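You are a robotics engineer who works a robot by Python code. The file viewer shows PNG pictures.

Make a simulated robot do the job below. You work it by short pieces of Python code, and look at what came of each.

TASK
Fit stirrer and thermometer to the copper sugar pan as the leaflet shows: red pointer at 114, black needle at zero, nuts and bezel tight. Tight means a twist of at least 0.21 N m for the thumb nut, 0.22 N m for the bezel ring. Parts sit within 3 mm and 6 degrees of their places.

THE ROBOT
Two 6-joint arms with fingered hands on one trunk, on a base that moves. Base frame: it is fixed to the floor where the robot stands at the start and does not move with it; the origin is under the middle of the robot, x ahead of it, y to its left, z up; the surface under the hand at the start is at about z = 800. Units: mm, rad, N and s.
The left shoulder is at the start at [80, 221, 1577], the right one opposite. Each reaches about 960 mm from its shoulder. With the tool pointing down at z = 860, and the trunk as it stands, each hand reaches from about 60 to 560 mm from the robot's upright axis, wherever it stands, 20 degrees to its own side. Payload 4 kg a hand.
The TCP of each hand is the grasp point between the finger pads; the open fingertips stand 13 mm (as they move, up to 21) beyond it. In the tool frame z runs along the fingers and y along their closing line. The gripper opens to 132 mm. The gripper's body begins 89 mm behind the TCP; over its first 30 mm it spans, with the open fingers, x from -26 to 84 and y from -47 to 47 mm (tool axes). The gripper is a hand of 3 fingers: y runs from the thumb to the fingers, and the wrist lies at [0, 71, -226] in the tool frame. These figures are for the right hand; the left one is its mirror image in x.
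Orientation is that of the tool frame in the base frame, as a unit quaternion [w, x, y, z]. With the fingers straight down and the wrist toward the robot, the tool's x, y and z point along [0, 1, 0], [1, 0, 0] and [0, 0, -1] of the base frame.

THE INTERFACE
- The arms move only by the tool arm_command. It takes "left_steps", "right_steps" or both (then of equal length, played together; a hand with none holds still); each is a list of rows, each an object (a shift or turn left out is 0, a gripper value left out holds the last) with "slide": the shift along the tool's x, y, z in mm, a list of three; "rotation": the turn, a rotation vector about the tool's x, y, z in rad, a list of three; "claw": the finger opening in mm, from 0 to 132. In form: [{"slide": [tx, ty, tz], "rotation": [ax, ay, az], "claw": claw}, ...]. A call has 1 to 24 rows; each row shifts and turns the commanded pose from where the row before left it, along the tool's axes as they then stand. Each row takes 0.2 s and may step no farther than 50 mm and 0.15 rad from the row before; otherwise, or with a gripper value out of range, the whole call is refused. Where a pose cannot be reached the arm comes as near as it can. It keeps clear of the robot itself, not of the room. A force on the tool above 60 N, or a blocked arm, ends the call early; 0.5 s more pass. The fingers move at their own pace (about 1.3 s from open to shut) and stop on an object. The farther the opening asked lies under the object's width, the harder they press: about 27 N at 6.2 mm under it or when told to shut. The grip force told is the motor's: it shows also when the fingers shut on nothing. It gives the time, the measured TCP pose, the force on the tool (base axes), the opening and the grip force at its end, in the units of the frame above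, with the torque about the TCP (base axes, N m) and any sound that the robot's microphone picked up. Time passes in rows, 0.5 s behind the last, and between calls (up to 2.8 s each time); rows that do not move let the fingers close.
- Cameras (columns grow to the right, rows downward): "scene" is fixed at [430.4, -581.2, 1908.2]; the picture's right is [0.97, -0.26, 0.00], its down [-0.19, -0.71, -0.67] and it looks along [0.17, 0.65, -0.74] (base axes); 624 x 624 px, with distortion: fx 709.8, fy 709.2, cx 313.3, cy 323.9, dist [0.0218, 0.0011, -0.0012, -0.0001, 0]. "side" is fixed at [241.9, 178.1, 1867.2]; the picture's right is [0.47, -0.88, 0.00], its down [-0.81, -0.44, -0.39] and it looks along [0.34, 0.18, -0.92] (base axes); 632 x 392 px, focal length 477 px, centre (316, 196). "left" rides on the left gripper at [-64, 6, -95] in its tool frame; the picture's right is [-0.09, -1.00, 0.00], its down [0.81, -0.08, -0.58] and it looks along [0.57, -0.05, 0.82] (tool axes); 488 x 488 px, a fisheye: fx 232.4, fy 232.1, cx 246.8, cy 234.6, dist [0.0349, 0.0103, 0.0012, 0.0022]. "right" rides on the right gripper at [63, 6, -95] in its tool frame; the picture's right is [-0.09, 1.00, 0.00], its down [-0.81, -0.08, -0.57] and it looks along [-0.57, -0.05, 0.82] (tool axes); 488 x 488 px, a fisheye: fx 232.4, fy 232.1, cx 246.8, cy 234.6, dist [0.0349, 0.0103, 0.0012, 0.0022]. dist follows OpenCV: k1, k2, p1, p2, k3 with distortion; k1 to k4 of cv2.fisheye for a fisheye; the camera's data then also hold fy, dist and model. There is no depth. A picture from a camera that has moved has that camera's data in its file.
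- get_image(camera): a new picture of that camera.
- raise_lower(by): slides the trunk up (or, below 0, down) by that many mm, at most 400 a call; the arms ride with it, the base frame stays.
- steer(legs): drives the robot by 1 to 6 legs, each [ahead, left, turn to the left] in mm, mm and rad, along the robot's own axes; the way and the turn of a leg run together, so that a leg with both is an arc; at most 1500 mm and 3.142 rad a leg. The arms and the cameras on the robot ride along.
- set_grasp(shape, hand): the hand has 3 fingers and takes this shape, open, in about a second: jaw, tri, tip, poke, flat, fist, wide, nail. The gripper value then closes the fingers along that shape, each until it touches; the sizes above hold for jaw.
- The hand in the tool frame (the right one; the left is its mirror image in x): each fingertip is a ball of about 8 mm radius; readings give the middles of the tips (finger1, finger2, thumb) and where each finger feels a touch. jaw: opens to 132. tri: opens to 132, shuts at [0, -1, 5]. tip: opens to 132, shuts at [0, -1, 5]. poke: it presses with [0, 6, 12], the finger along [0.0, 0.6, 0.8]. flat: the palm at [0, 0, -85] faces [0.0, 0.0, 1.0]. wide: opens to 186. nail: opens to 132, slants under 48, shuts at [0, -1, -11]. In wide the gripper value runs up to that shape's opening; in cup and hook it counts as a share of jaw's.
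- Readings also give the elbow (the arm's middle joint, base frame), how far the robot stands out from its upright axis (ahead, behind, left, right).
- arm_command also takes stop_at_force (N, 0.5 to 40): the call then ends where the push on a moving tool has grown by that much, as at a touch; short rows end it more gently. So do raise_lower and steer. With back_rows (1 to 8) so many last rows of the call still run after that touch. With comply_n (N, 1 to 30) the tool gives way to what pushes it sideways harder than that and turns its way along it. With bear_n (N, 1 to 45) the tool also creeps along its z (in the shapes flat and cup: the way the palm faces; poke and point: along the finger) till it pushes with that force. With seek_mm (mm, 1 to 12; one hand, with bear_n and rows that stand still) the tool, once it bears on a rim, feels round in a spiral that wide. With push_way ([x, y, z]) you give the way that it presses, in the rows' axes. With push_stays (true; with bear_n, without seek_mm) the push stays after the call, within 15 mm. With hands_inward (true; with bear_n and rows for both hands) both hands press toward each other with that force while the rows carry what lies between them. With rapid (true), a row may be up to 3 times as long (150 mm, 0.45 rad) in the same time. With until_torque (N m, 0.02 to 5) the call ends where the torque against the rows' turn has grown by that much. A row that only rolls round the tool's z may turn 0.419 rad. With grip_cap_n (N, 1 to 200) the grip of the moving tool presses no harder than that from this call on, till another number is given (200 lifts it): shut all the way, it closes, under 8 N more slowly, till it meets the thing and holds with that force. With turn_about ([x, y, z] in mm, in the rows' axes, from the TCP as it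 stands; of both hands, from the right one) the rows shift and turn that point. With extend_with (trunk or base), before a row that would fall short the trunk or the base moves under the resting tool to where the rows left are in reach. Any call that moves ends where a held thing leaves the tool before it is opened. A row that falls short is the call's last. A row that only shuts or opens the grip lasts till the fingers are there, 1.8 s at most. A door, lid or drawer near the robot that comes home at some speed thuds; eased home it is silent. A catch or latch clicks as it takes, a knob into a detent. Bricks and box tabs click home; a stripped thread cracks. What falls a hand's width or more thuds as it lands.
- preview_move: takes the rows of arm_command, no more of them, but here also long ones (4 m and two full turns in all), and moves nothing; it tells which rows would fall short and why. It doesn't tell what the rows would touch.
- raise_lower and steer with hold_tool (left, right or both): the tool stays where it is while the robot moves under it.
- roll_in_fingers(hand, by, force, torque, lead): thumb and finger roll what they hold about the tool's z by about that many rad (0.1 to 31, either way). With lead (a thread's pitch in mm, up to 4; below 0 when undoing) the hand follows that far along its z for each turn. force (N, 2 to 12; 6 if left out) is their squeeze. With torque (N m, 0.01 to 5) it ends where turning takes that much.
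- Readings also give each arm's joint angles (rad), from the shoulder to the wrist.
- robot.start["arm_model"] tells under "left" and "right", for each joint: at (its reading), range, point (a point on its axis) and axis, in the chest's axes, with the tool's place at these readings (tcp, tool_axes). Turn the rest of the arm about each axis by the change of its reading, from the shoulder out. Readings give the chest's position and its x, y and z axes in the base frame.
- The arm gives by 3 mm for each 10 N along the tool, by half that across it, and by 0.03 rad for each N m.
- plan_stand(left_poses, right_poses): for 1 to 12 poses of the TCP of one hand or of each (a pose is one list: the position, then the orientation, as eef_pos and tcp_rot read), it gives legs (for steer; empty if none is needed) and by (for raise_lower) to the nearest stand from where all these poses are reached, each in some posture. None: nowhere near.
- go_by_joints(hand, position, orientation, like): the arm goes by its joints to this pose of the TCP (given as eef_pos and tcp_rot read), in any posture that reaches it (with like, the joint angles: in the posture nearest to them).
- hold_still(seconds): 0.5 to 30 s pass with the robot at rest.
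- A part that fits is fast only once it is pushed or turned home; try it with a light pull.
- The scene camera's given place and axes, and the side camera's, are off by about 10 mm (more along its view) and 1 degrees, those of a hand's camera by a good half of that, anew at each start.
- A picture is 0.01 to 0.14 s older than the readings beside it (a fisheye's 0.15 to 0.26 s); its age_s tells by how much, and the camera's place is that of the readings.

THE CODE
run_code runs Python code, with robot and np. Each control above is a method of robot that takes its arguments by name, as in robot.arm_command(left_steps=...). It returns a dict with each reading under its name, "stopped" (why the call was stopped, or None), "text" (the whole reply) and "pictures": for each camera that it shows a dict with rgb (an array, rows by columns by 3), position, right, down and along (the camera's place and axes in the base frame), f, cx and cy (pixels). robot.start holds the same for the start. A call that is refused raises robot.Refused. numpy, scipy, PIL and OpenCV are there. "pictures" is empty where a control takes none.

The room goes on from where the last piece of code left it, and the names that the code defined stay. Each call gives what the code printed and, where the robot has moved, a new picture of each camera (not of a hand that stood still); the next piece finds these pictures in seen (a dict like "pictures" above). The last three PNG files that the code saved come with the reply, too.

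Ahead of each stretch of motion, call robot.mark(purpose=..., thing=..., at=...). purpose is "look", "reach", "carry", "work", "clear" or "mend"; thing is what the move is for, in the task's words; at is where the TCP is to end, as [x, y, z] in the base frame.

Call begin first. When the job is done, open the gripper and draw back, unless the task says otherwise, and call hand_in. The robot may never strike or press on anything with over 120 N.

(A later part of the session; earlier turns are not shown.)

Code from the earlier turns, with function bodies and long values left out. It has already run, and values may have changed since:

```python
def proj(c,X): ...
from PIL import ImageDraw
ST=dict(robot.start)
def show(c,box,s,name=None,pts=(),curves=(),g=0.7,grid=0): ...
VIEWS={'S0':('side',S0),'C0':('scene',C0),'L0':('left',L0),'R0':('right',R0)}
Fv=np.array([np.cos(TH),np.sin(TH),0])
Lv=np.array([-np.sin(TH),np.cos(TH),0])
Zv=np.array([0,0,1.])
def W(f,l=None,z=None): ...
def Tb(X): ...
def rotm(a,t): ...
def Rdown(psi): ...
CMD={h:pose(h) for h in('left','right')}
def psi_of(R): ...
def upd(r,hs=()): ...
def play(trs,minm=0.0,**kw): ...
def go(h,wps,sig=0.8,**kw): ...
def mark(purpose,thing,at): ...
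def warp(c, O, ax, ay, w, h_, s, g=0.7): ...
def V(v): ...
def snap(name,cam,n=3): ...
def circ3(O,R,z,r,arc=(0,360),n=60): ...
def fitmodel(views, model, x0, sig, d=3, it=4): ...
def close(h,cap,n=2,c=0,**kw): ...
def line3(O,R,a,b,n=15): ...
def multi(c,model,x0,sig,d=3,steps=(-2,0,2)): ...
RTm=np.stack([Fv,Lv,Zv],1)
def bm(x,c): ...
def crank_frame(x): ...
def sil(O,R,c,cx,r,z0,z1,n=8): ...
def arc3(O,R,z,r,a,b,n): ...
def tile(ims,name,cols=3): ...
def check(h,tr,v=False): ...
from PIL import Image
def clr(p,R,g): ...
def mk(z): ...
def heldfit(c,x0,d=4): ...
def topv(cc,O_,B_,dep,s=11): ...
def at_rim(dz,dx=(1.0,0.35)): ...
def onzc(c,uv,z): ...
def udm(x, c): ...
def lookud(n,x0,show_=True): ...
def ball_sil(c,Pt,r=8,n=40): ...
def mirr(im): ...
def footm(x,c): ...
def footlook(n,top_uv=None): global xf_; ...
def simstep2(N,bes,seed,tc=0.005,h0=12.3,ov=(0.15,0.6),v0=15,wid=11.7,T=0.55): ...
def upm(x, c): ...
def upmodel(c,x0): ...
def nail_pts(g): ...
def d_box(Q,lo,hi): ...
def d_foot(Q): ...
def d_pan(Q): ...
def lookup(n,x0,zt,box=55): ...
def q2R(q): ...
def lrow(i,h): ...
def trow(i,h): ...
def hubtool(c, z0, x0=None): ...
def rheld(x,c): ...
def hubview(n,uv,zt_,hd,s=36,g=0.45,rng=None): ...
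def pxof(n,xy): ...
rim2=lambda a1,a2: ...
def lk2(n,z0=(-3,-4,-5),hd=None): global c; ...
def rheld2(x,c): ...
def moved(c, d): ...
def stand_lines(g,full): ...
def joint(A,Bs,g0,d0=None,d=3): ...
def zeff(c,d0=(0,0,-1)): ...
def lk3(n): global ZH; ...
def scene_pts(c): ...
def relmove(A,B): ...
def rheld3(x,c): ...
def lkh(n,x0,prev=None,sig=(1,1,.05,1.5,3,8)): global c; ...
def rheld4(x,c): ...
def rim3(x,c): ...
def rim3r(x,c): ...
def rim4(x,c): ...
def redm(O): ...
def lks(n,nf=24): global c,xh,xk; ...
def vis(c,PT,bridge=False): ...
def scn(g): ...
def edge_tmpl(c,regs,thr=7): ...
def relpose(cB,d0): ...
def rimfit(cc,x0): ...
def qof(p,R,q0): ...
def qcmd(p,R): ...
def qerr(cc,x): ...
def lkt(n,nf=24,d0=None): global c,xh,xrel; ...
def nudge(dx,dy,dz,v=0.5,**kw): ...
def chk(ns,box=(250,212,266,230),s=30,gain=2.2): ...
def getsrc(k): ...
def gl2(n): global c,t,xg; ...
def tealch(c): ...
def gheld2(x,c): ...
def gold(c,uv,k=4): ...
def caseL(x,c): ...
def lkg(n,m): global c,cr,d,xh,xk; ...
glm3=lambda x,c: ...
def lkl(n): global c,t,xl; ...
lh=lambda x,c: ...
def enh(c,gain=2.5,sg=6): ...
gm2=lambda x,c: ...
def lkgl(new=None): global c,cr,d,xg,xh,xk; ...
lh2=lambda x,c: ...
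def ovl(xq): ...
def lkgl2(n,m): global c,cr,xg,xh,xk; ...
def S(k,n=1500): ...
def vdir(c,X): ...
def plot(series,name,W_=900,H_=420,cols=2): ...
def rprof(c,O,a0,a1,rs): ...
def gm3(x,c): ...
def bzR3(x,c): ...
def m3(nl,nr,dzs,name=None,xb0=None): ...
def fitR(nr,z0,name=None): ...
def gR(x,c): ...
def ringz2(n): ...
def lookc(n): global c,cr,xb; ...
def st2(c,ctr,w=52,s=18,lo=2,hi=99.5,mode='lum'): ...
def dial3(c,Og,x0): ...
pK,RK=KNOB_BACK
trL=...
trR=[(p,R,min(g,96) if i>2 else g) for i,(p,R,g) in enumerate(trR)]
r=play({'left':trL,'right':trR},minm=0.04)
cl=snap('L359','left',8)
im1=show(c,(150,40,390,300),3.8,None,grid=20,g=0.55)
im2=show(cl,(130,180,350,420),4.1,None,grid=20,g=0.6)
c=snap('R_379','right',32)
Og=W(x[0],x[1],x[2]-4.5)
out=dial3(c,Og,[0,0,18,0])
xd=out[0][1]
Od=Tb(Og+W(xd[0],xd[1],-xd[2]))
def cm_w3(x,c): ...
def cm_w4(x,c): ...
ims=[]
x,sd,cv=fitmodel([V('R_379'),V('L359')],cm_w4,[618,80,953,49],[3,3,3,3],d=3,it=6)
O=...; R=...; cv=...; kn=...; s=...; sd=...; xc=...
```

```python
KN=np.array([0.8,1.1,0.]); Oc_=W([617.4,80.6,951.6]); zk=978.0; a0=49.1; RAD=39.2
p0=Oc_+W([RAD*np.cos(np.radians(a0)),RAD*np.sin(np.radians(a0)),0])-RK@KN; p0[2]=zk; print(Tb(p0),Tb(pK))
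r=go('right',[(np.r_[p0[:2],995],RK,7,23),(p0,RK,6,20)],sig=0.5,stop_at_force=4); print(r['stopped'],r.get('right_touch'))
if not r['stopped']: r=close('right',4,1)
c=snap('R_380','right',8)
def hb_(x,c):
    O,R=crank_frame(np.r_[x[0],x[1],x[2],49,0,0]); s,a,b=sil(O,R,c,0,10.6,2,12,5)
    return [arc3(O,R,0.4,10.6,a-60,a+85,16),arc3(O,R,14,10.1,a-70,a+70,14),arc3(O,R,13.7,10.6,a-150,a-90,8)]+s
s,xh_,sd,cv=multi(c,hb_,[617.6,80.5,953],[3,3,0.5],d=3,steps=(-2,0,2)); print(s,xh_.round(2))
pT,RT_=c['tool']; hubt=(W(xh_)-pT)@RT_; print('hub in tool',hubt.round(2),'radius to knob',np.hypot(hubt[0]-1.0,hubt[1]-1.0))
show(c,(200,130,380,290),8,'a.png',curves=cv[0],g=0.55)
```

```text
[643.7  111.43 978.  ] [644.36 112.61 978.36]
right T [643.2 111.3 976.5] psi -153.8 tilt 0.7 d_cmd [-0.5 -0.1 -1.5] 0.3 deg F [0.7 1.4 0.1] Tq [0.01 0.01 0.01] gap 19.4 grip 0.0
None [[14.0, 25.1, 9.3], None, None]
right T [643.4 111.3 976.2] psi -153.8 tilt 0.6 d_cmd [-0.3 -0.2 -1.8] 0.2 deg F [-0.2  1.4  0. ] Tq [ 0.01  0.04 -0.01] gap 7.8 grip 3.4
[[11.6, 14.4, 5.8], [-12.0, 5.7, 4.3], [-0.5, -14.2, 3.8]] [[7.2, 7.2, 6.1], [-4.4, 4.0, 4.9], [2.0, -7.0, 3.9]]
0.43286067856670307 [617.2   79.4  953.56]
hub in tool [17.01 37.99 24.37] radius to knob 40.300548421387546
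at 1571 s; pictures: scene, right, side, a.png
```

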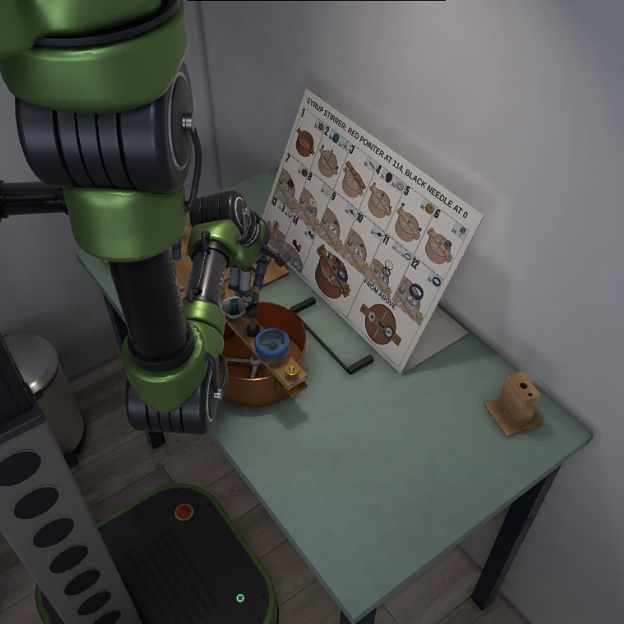

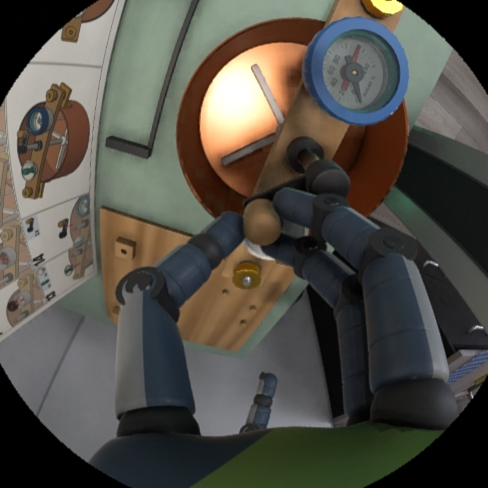

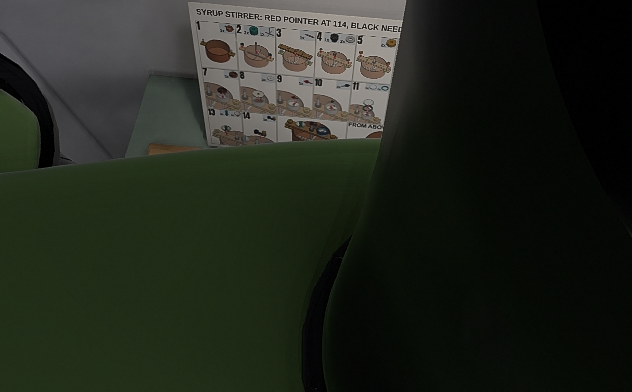

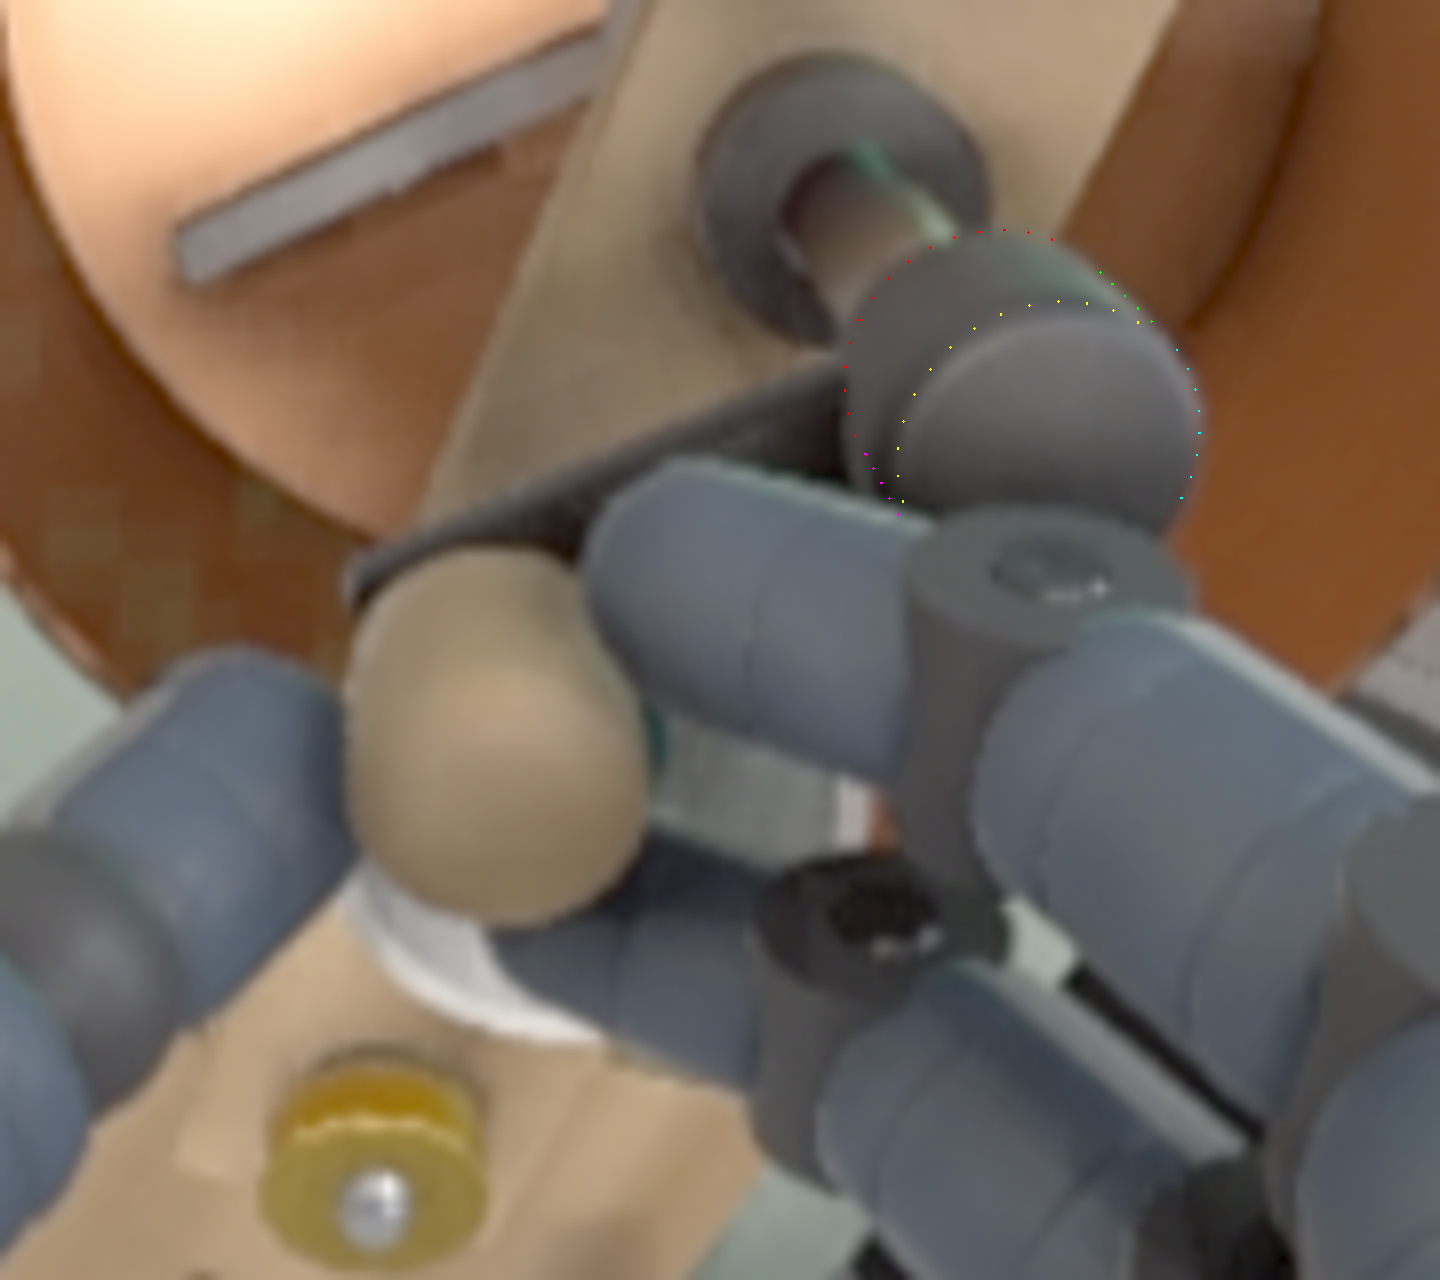

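```python
KN=np.array([3.5,1.2,0.]); p,R=CMD['right']; O0=p+R@np.array([17.3,38.0,0]); k0=p+R@KN; d=Tb(k0-O0); RAD=np.hypot(*d[:2]); a0=np.degrees(np.arctan2(d[1],d[0])); print(Tb(O0).round(2),RAD,a0)
O1=W([616.6,79.5,0]); PS1=145; A1=-88.5
n=20; t=np.linspace(0,1,n+1)[1:]; t=0.7*t+0.3*(0.5-0.5*np.cos(np.pi*t)); trk=[]
for u in t:
    a_=np.radians(a0+(A1-a0)*u); R_=Rdown(206+(PS1-206)*u); q=O0*(1-u)+O1*u+W([RAD*np.cos(a_),RAD*np.sin(a_),0])-R_@KN; q[2]=zk+0.8*min(1,u*5); trk.append((q,R_,0))
print([round(float(check('right',[w])),2) for w in trk[::3]], Tb(trk[-1][0]))
mark('mend','crank',trk[-1][0])
r=play({'right':trk},stop_at_force=5); print(r['stopped'],r.get('right_touch'),ST['right_fingertips'])
c=snap('R_381','right',8); cl=snap('L360','left',8)
im1=show(c,(130,60,400,330),3.4,None,grid=20,g=0.55); im2=show(cl,(130,180,350,400),4.2,None,grid=20,g=0.6)
tile([im1,im2],'a.png',2)
```

```text
[617.13  79.23 977.93] 39.30231180121874 46.54249467270789
[0.36, 0.5, 0.66, 0.76, 0.65, 0.53, 0.43] [620.62  42.39 978.8 ]
STOPPED: stopped in row 19 (right hand): the force on the tool changed by as much as was asked; the commanded pose now lies on the row's line, as far along as the tool got
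right T [632.5  44.8 979.3] psi 152.7 tilt 0.4 d_cmd [0. 0. 0.] 0.0 deg F [ 1.2  0.9 -0.8] Tq [ 0.04  0.02 -0.05] gap 7.7 grip 3.6
stopped in row 19 (right hand): the force on the tool changed by as much as was asked; the commanded pose now lies on the row's line, as far along as the tool got [[7.5, 10.1, 5.8], [-5.2, 2.8, 3.2], [0.4, -6.5, 4.5]] [[12.1, 14.9, 5.6], [-12.2, 2.3, 2.6], [0.1, -12.9, 3.2]]
at 1575 s; pictures: scene, right, side, a.png
```

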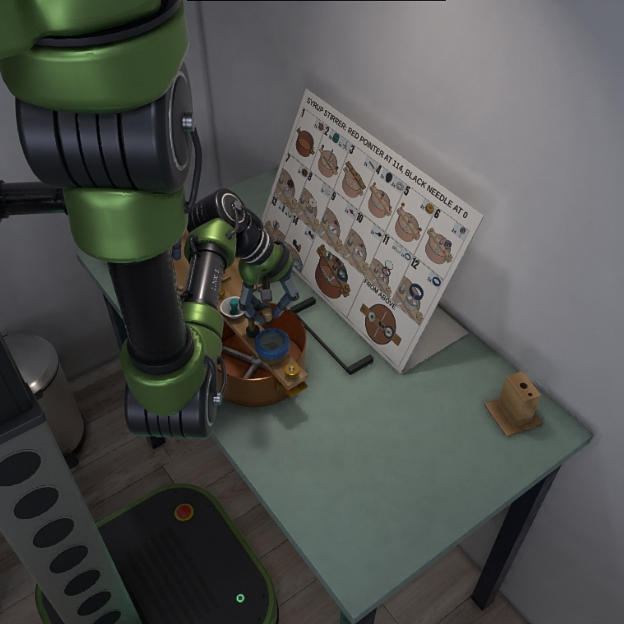

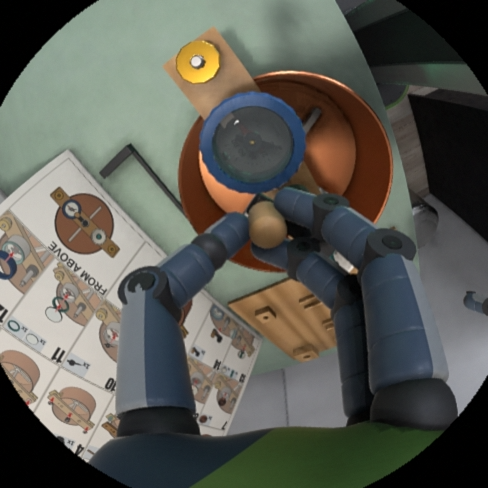

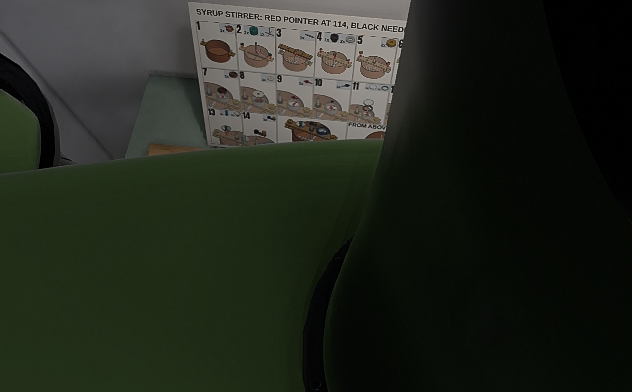

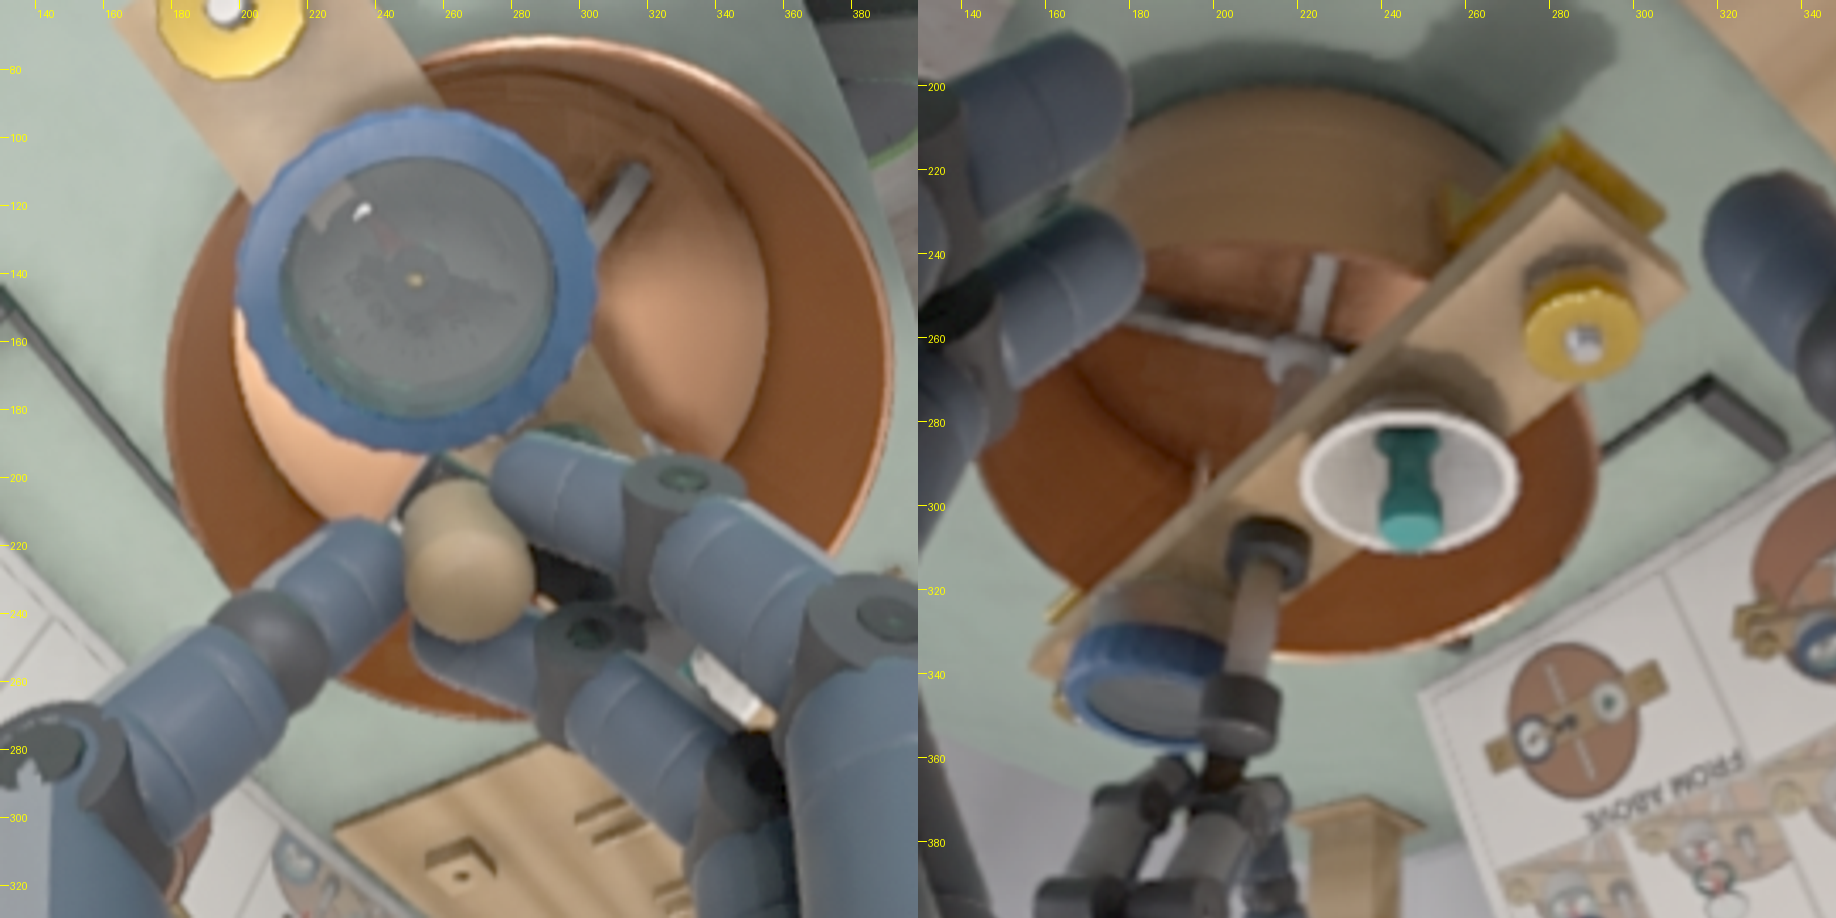

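```python
cl=snap('L360','left',16); c=snap('R_381','right',16)
ims=[]
for n in ('L359','L360'):
    c_=V(n); ims.append(show(c_,(160,230,300,370),7,grid=10,g=0.55))
tile(ims,'a.png',2)
x,sd,cv=fitmodel([c],bm,[617,16.5,939,24.25],[3,3,2,.05],d=4,it=6); print('bezel',x.round(2))
show(c,(220,90,350,260),9,'b.png',grid=10,g=0.5)
r=upd(robot.hold_still(seconds=0.5)); print(Tb(r['right_mean force']).round(2),Tb(r['right_wrist_torque']).round(3))
```

```text
bezel [618.49  15.92 936.38  24.24]
[ 0.56  0.46 -1.36] [-0.02 -0.01 -0.02]
at 1576 s; pictures: scene, side, a.png, b.png
```

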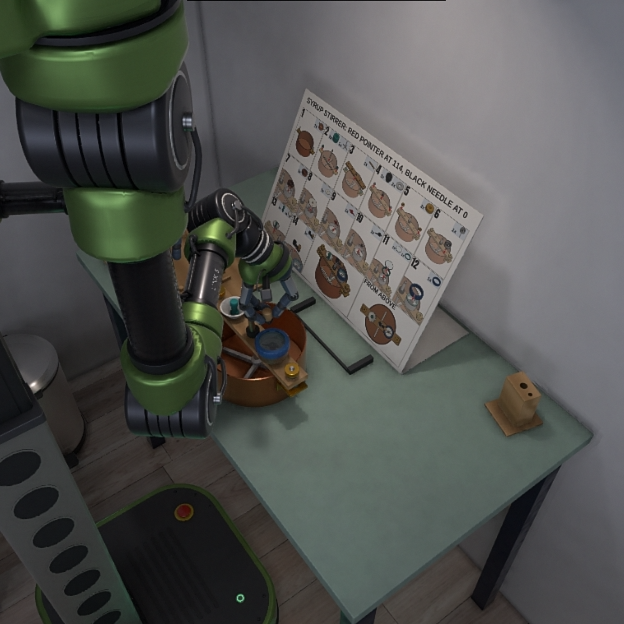

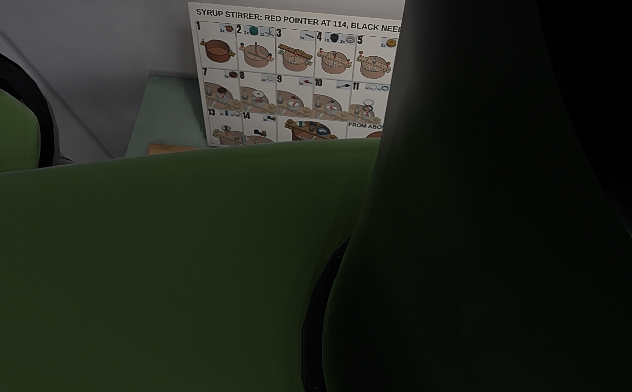

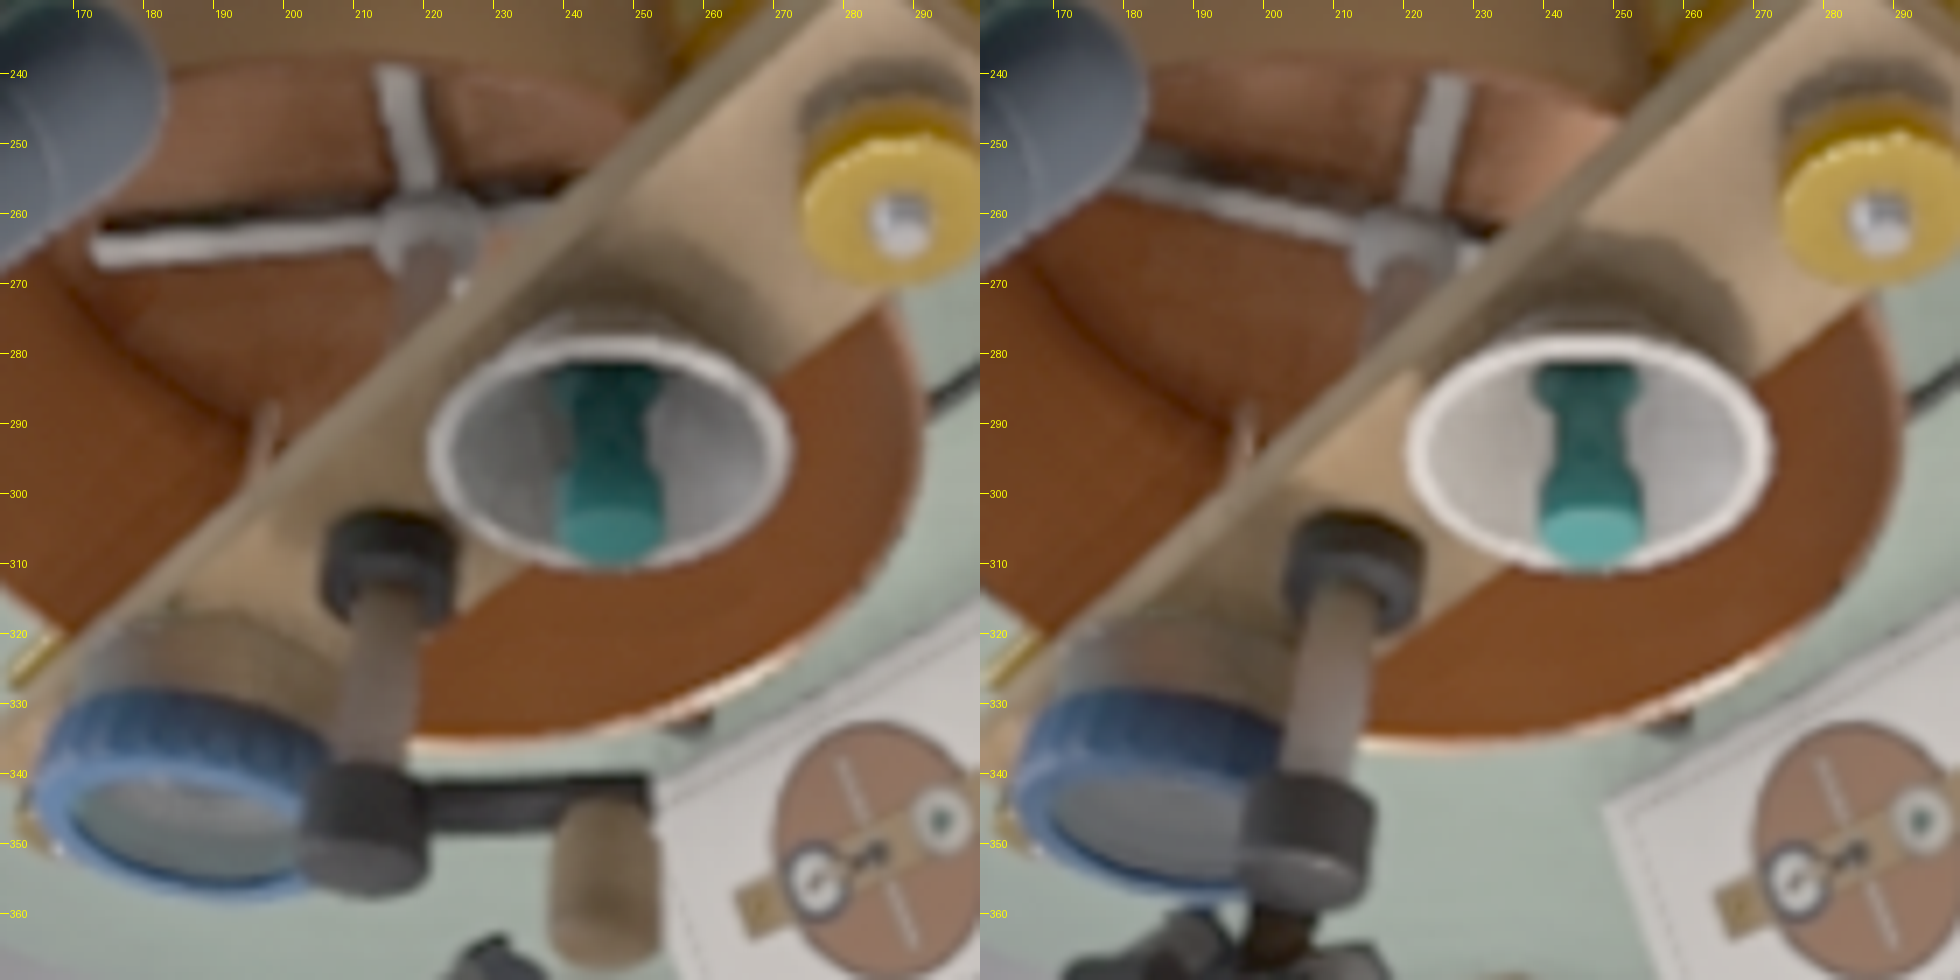

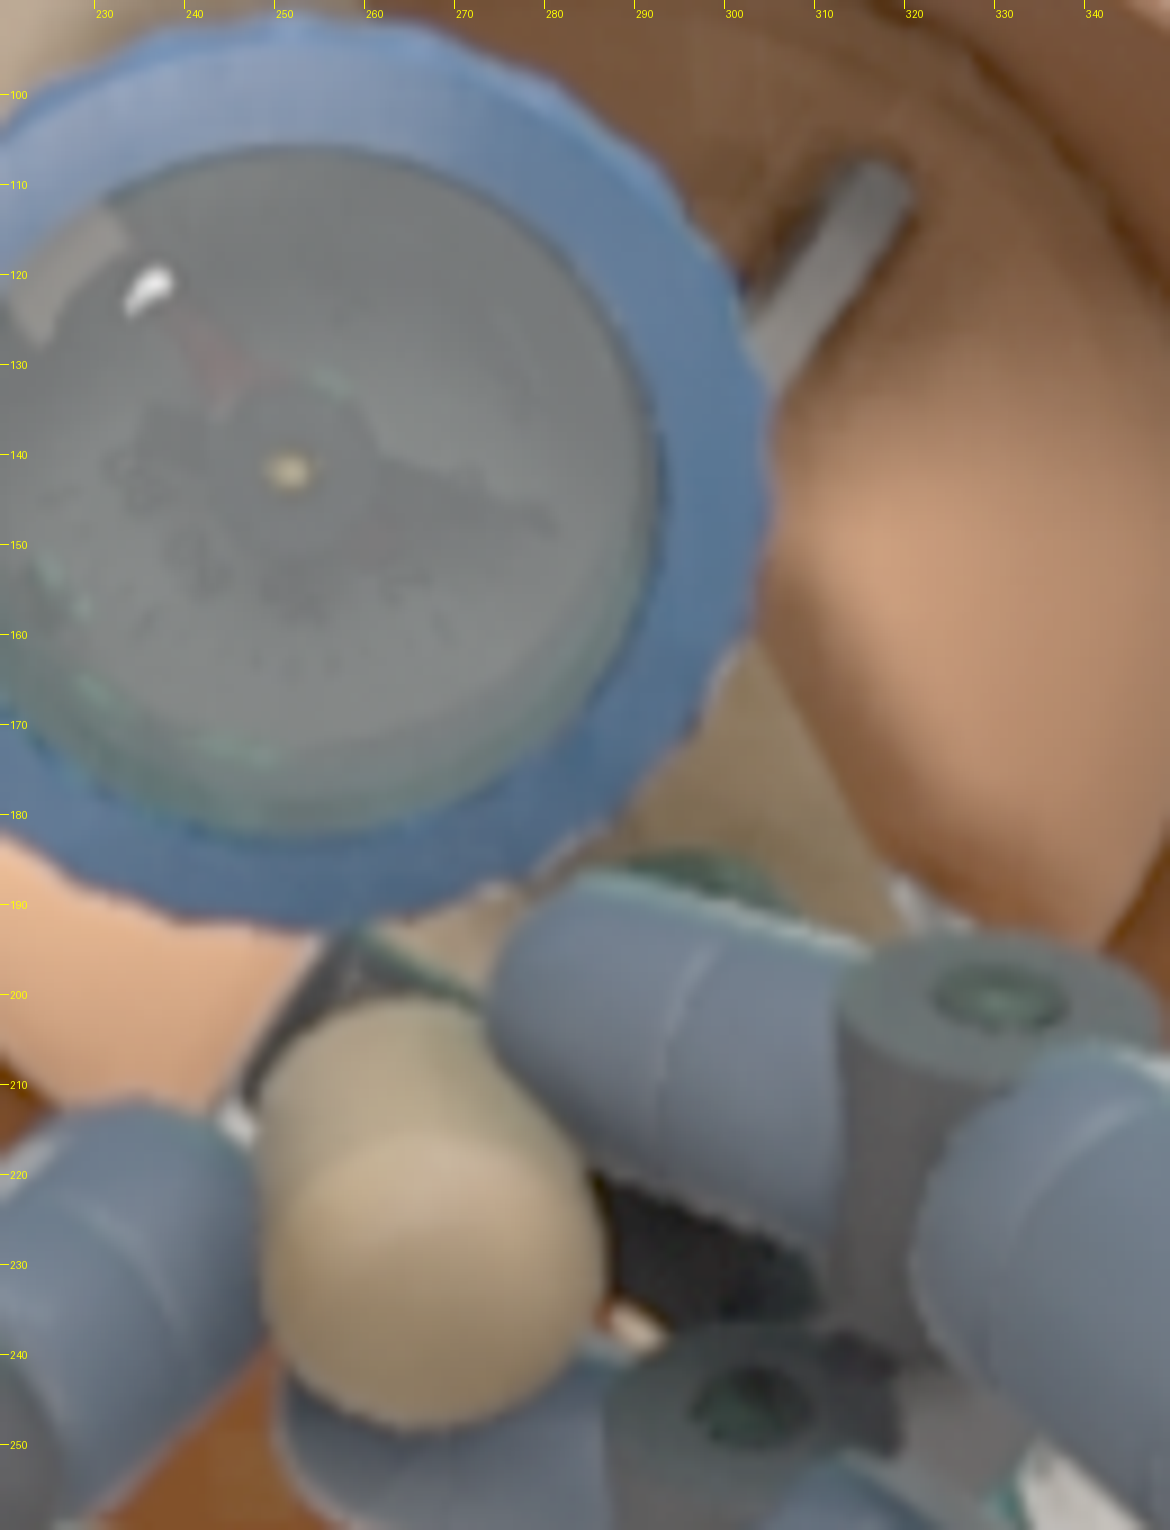

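```python
def ang2(c,p0,p1,z):
    A=Tb(onzc(c,*p0,z)) if False else None
import inspect as _i
def bp(c,uv,z):
    X=onzc(c,uv[0],uv[1],z) if len(_i.signature(onzc).parameters)>=4 else onzc(c,uv,z)
    X=np.array(X,float).ravel(); return X
L0,L1=V('L359'),V('L360')
for z in (815,825):
    for nm,c_,pts in (('L359',L0,[((174,265.3),(212,262.8)),((216.6,240),(219.3,256))]),('L360',L1,[((182,255.3),(211,262.3)),((226.7,241),(223.1,258))]),('R381',V('R_381'),[((317,109),(304.5,130))])):
        for a_,b_ in pts:
            A,B=bp(c_,a_,z),bp(c_,b_,z); print(z,nm,A.round(1),B.round(1),round(np.degrees(np.arctan2(*(A-B)[[1,0]])),1))
for nm,c_,uvh,uvb,uvp in (('L359',L0,(211.5,353),(215,311),(220.7,263.5)),('L360',L1,(206,355),(212.8,311.3),(220.4,266))):
    print(nm,'hub',bp(c_,uvh,967).round(1),'bush',bp(c_,uvb,913).round(1),'paddle',bp(c_,uvp,825).round(1))
```

```text
815 L359 [519.4 230.2 815. ] [542.3 290.  815. ] -110.9
815 L359 [507.5 319.9 815. ] [535.4 307.7 815. ] 156.3
815 L360 [508.1 255.6 815. ] [540.7 289.2 815. ] -134.2
815 L360 [515.7 332.1 815. ] [541.5 310.8 815. ] 140.4
815 R381 [494.3 243.9 815. ] [510.5 266.  815. ] -126.3
825 L359 [513.1 238.3 825. ] [535.1 295.9 825. ] -110.9
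825 L359 [501.7 324.7 825. ] [528.5 312.9 825. ] 156.3
825 L360 [502.2 262.8 825. ] [533.6 295.1 825. ] -134.2
825 L360 [509.6 336.4 825. ] [534.4 316.  825. ] 140.4
825 R381 [497.  242.7 825. ] [512.6 264.  825. ] -126.3
L359 hub [549.2 303.5 967. ] bush [542.5 307.  913. ] paddle [542.2 307.1 825. ]
L360 hub [551.4 294.6 967. ] bush [541.9 304.1 913. ] paddle [546.5 304.  825. ]
at 1576 s; pictures: none, as the robot has not moved
```

```python
p,R=CMD['right']; KN=np.array([3.5,1.0,0]); ps0=psi_of(R)%360; k0=Tb(p+R@KN)[:2]; a0=-62.0; RAD=39.0
H0=k0-RAD*np.array([np.cos(np.radians(a0)),np.sin(np.radians(a0))]); H1=np.array([616.6,79.3]); print(H0,ps0)
n=9; t=np.linspace(0,1,n+1)[1:]; t=0.6*t+0.4*(0.5-0.5*np.cos(np.pi*t)); trk=[]; dA=-26.0
for u in t:
    w=min(1,u*1.8); a_=np.radians(a0+dA*u); R_=Rdown(ps0+dA*u); H=H0*(1-w)+H1*w
    q=W([*(H+RAD*np.array([np.cos(a_),np.sin(a_)])),0])-R_@KN; q[2]=p[2]-2.8*w; trk.append((q,R_,0))
print([round(float(check('right',[w])),2) for w in trk], [Tb(w[0]).round(1).tolist() for w in trk])
mark('mend','crank',trk[-1][0])
r=play({'right':trk},stop_at_force=5); print(r['stopped'],r.get('right_touch'),ST['right_fingertips'])
r=upd(robot.hold_still(seconds=0.5)); print(Tb(r['right_mean force']).round(2),Tb(r['right_wrist_torque']).round(3))
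c=snap('R_382','right',12); cl=snap('L361','left',12)
tile([show(V(n),(160,230,300,370),7,grid=10,g=0.55) for n in ('L359','L361')],'a.png',2)
show(c,(130,40,410,320),5,'b.png',grid=20,g=0.55)
```

```text
[611.65  76.63] 152.7327643824919
[0.48, 0.45, 0.42, 0.38, 0.34, 0.3, 0.26, 0.23, 0.21] [[632.0, 44.5, 978.9], [631.4, 44.1, 978.4], [630.6, 43.8, 977.8], [629.7, 43.5, 977.1], [628.6, 43.3, 976.5], [626.4, 42.6, 976.5], [624.4, 42.1, 976.5], [622.7, 41.8, 976.5], [621.4, 41.6, 976.5]]
right T [622.7  42.3 977.3] psi 126.8 tilt 0.6 d_cmd [1.3 0.7 0.8] 0.6 deg F [ 0.6 -0.7 -0.3] Tq [ 0.    0.   -0.01] gap 7.1 grip 3.6
None [[7.6, 8.0, 5.3], [-4.9, 6.3, 4.7], [1.7, -7.4, 5.3]] [[11.9, 13.6, 6.0], [-12.9, 5.7, 4.5], [0.1, -14.6, 4.3]]
[ 0.81 -0.39 -0.52] [-0.02 -0.02 -0.01]
at 1579 s; pictures: scene, right, side, a.png, b.png
```

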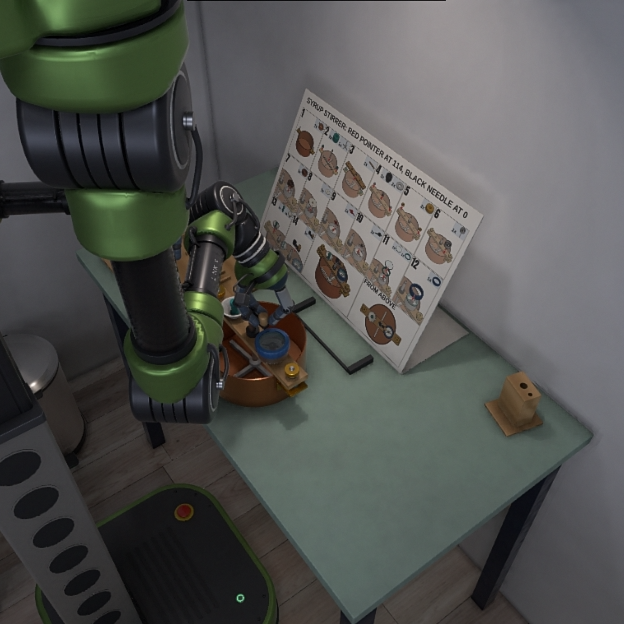

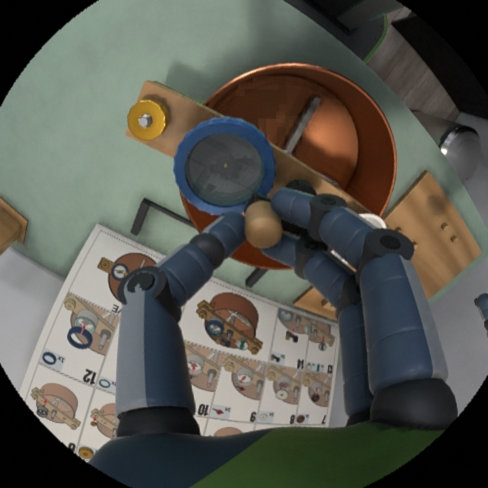

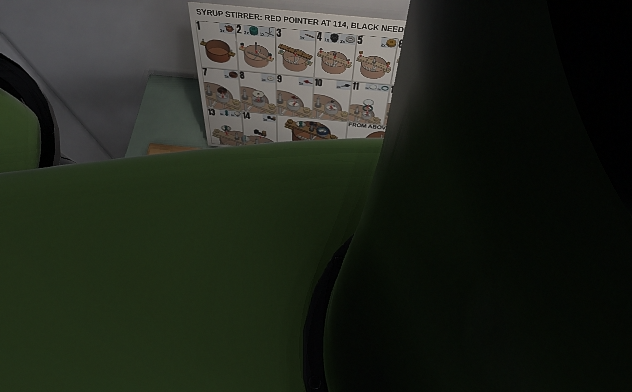

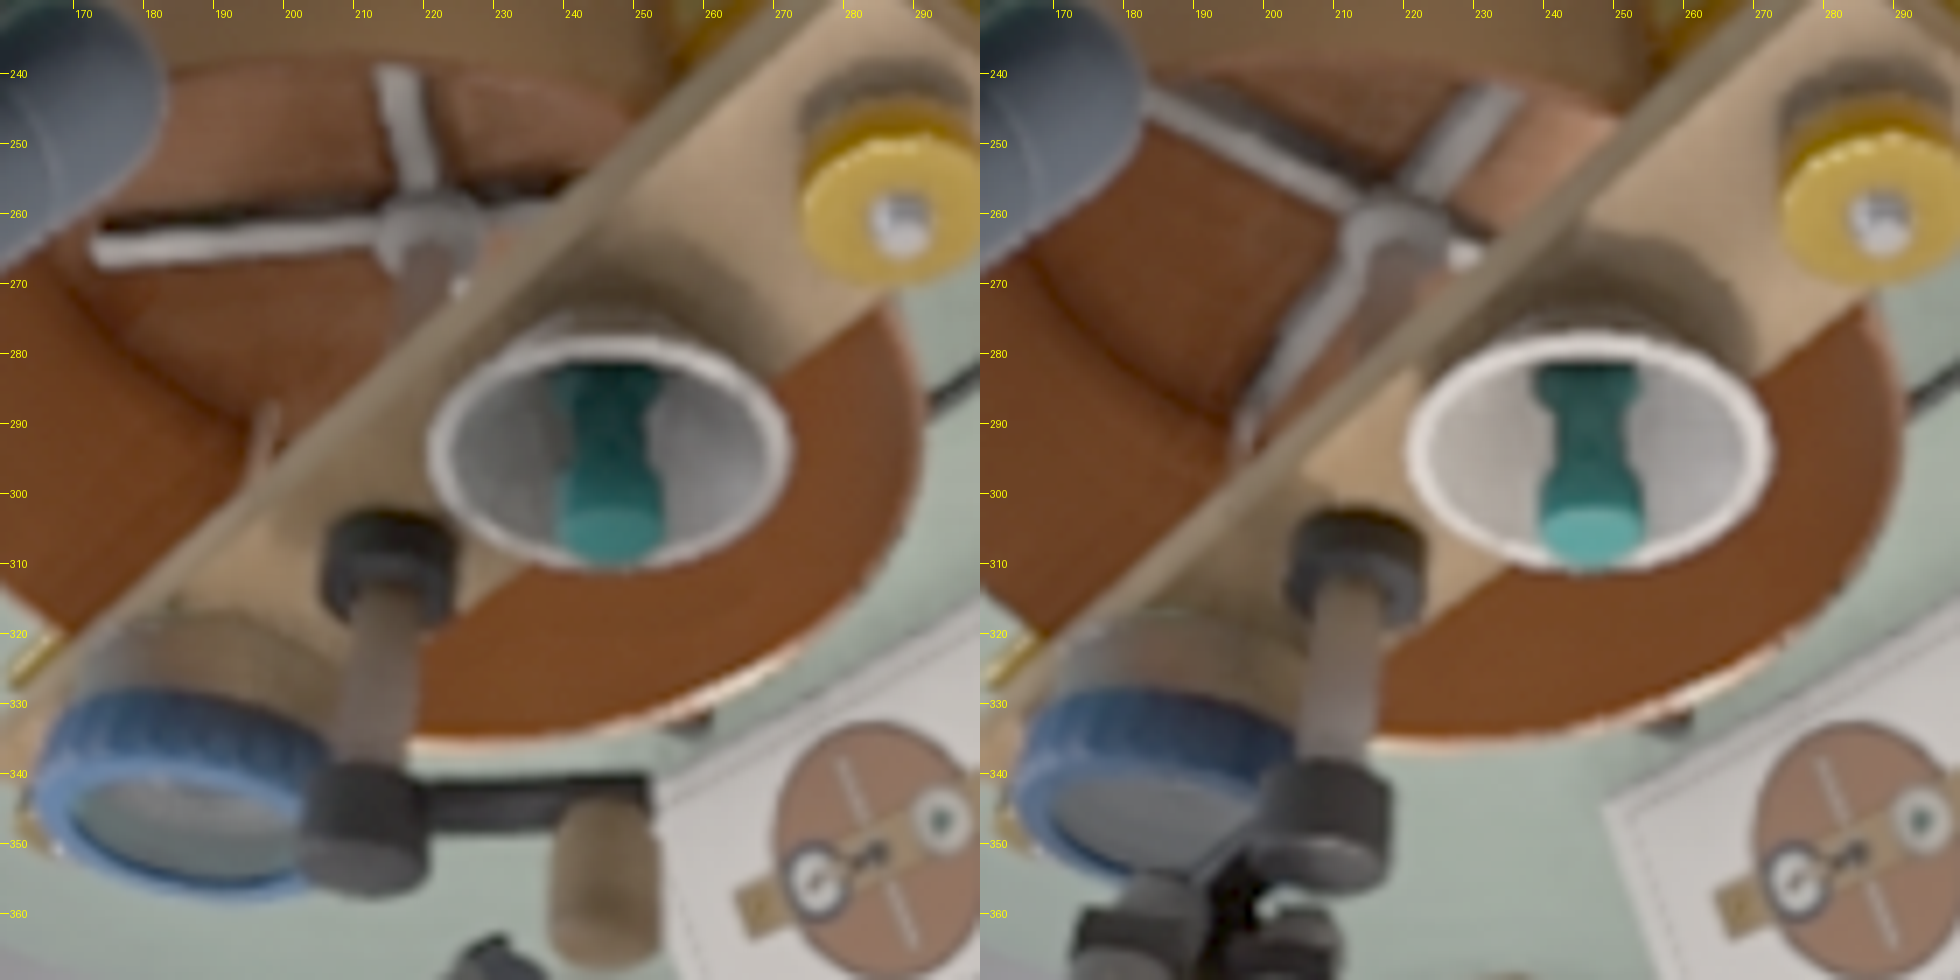

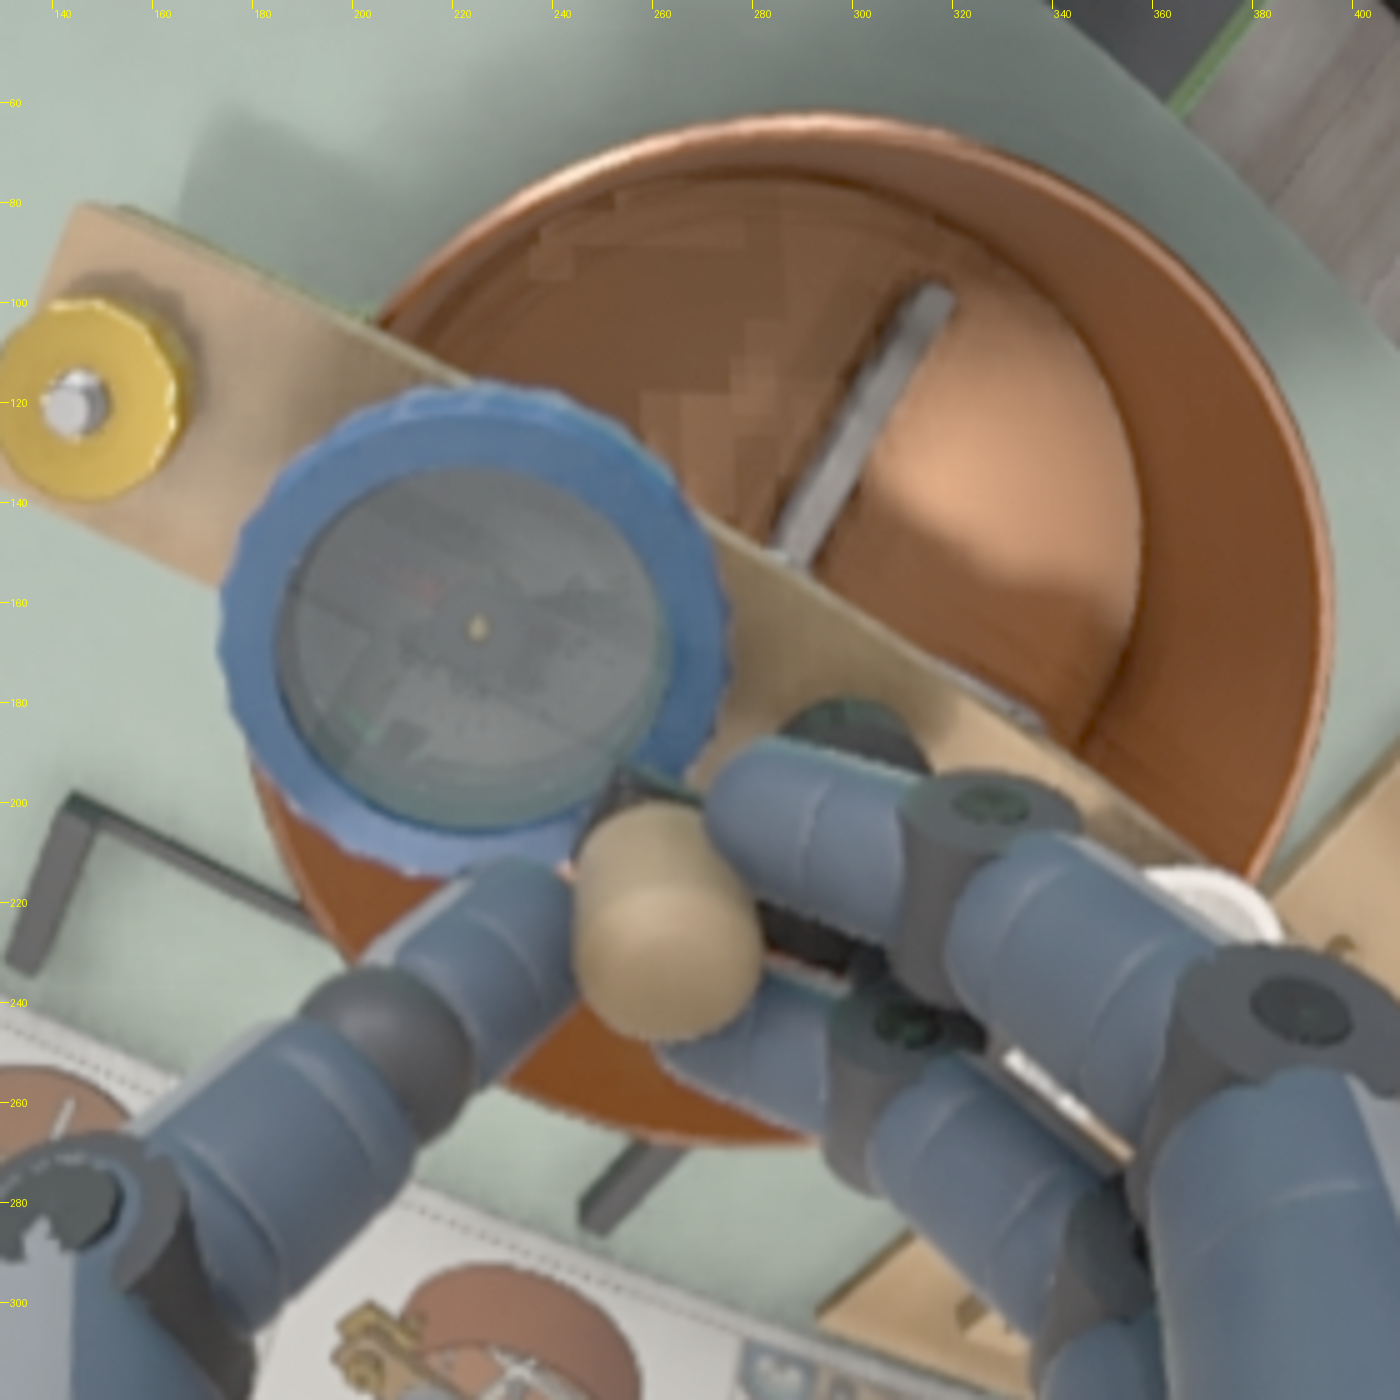

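```python
def tb(c,uv,z): return Tb(onzc(c,uv,z))
def dirn(c,a_,b_,z): A,B=tb(c,a_,z),tb(c,b_,z); return A.round(1),B.round(1),round(float(np.degrees(np.arctan2(*(A-B)[[1,0]]))),1)
c=V('R_382')
def padm(x,c,arms=(2,),r0=14,r1=52,z=822):
    out=[]
    for k in arms:
        B=RTm@rotm(Zv,np.radians(x[2]+90*k)); O=W([x[0],x[1],z]); out+=[line3(O,B,(r0,s*x[3],0),(r1,s*x[3],0),16) for s in (1,-1)]
    return out
print('R arm',dirn(c,(315.5,99),(288,148),822),'bridge edge',dirn(c,(156,81.5),(222,114.5),905.3),dirn(c,(272,143),(330,183),905.3),dirn(c,(156,81.5),(330,183),905.3))
L=V('L361')
print('L arms',dirn(L,(184,244.5),(212,258.3),822),dirn(L,(234,243),(223,257.5),822),dirn(L,(199.5,287),(212,270),822))
print('L bridge edge',dirn(L,(275,230),(172,318),905.3))
cand=[(n,Tb(V(n)['tool'][0]).round(0).tolist(),round(psi_of(V(n)['tool'][1]))) for n in ['L%d'%i for i in range(180,195)] if n in VIEWS]; print(cand)
ims=[]
for n in ('L191','L192','L194','L361'):
    c_=V(n); u,v=proj(c_,W((617,100,905))[None])[0]
    cur=[proj(c_,circ3(W((616.7,79,z)),RTm,0,r_,(0,355),36)[0]) for z,r_ in ((913,13),(967,10.4),(825,10))]+[proj(c_,circ3(W((616.6,141,924.3)),RTm,0,27,(0,355),36)[0])]
    ims.append(show(c_,(u-60,v-65,u+60,v+65),7.5,g=0.55,curves=cur))
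tile(ims,'a.png',2)
```

```text
R arm (array([538.3,  65.1, 822. ]), array([598.9,  72.4, 822. ]), -173.2) bridge edge (array([594. , -56.3, 905.3]), array([593.3,  -3.8, 905.3]), -89.2) (array([592.4,  37. , 905.3]), array([592.5,  94. , 905.3]), -90.1) (array([594. , -56.3, 905.3]), array([592.5,  94. , 905.3]), -89.4)
L arms (array([556.4,  72.8, 822. ]), array([603. ,  78.9, 822. ]), -172.6) (array([609.8, 123.2, 822. ]), array([614.5,  91.2, 822. ]), 98.4) (array([624.6,  11.4, 822. ]), array([617.2,  59. , 822. ]), -81.2)
L bridge edge (array([592. , 211.4, 905.3]), array([590. ,  15. , 905.3]), 89.4)
[('L180', [616.0, 148.0, 945.0], -148), ('L181', [616.0, 148.0, 939.0], -148), ('L182', [616.0, 148.0, 939.0], -148), ('L183', [616.0, 148.0, 969.0], -148), ('L184', [535.0, 238.0, 878.0], -144), ('L185', [535.0, 238.0, 986.0], -144), ('L186', [535.0, 238.0, 986.0], -144), ('L187', [535.0, 238.0, 986.0], -144), ('L188', [535.0, 238.0, 986.0], -144), ('L189', [535.0, 238.0, 986.0], -144), ('L190', [535.0, 238.0, 986.0], -144), ('L191', [535.0, 238.0, 986.0], -144), ('L192', [535.0, 238.0, 986.0], -144), ('L193', [535.0, 238.0, 986.0], -144), ('L194', [535.0, 238.0, 986.0], -144)]
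at 1579 s; pictures: a.png
```

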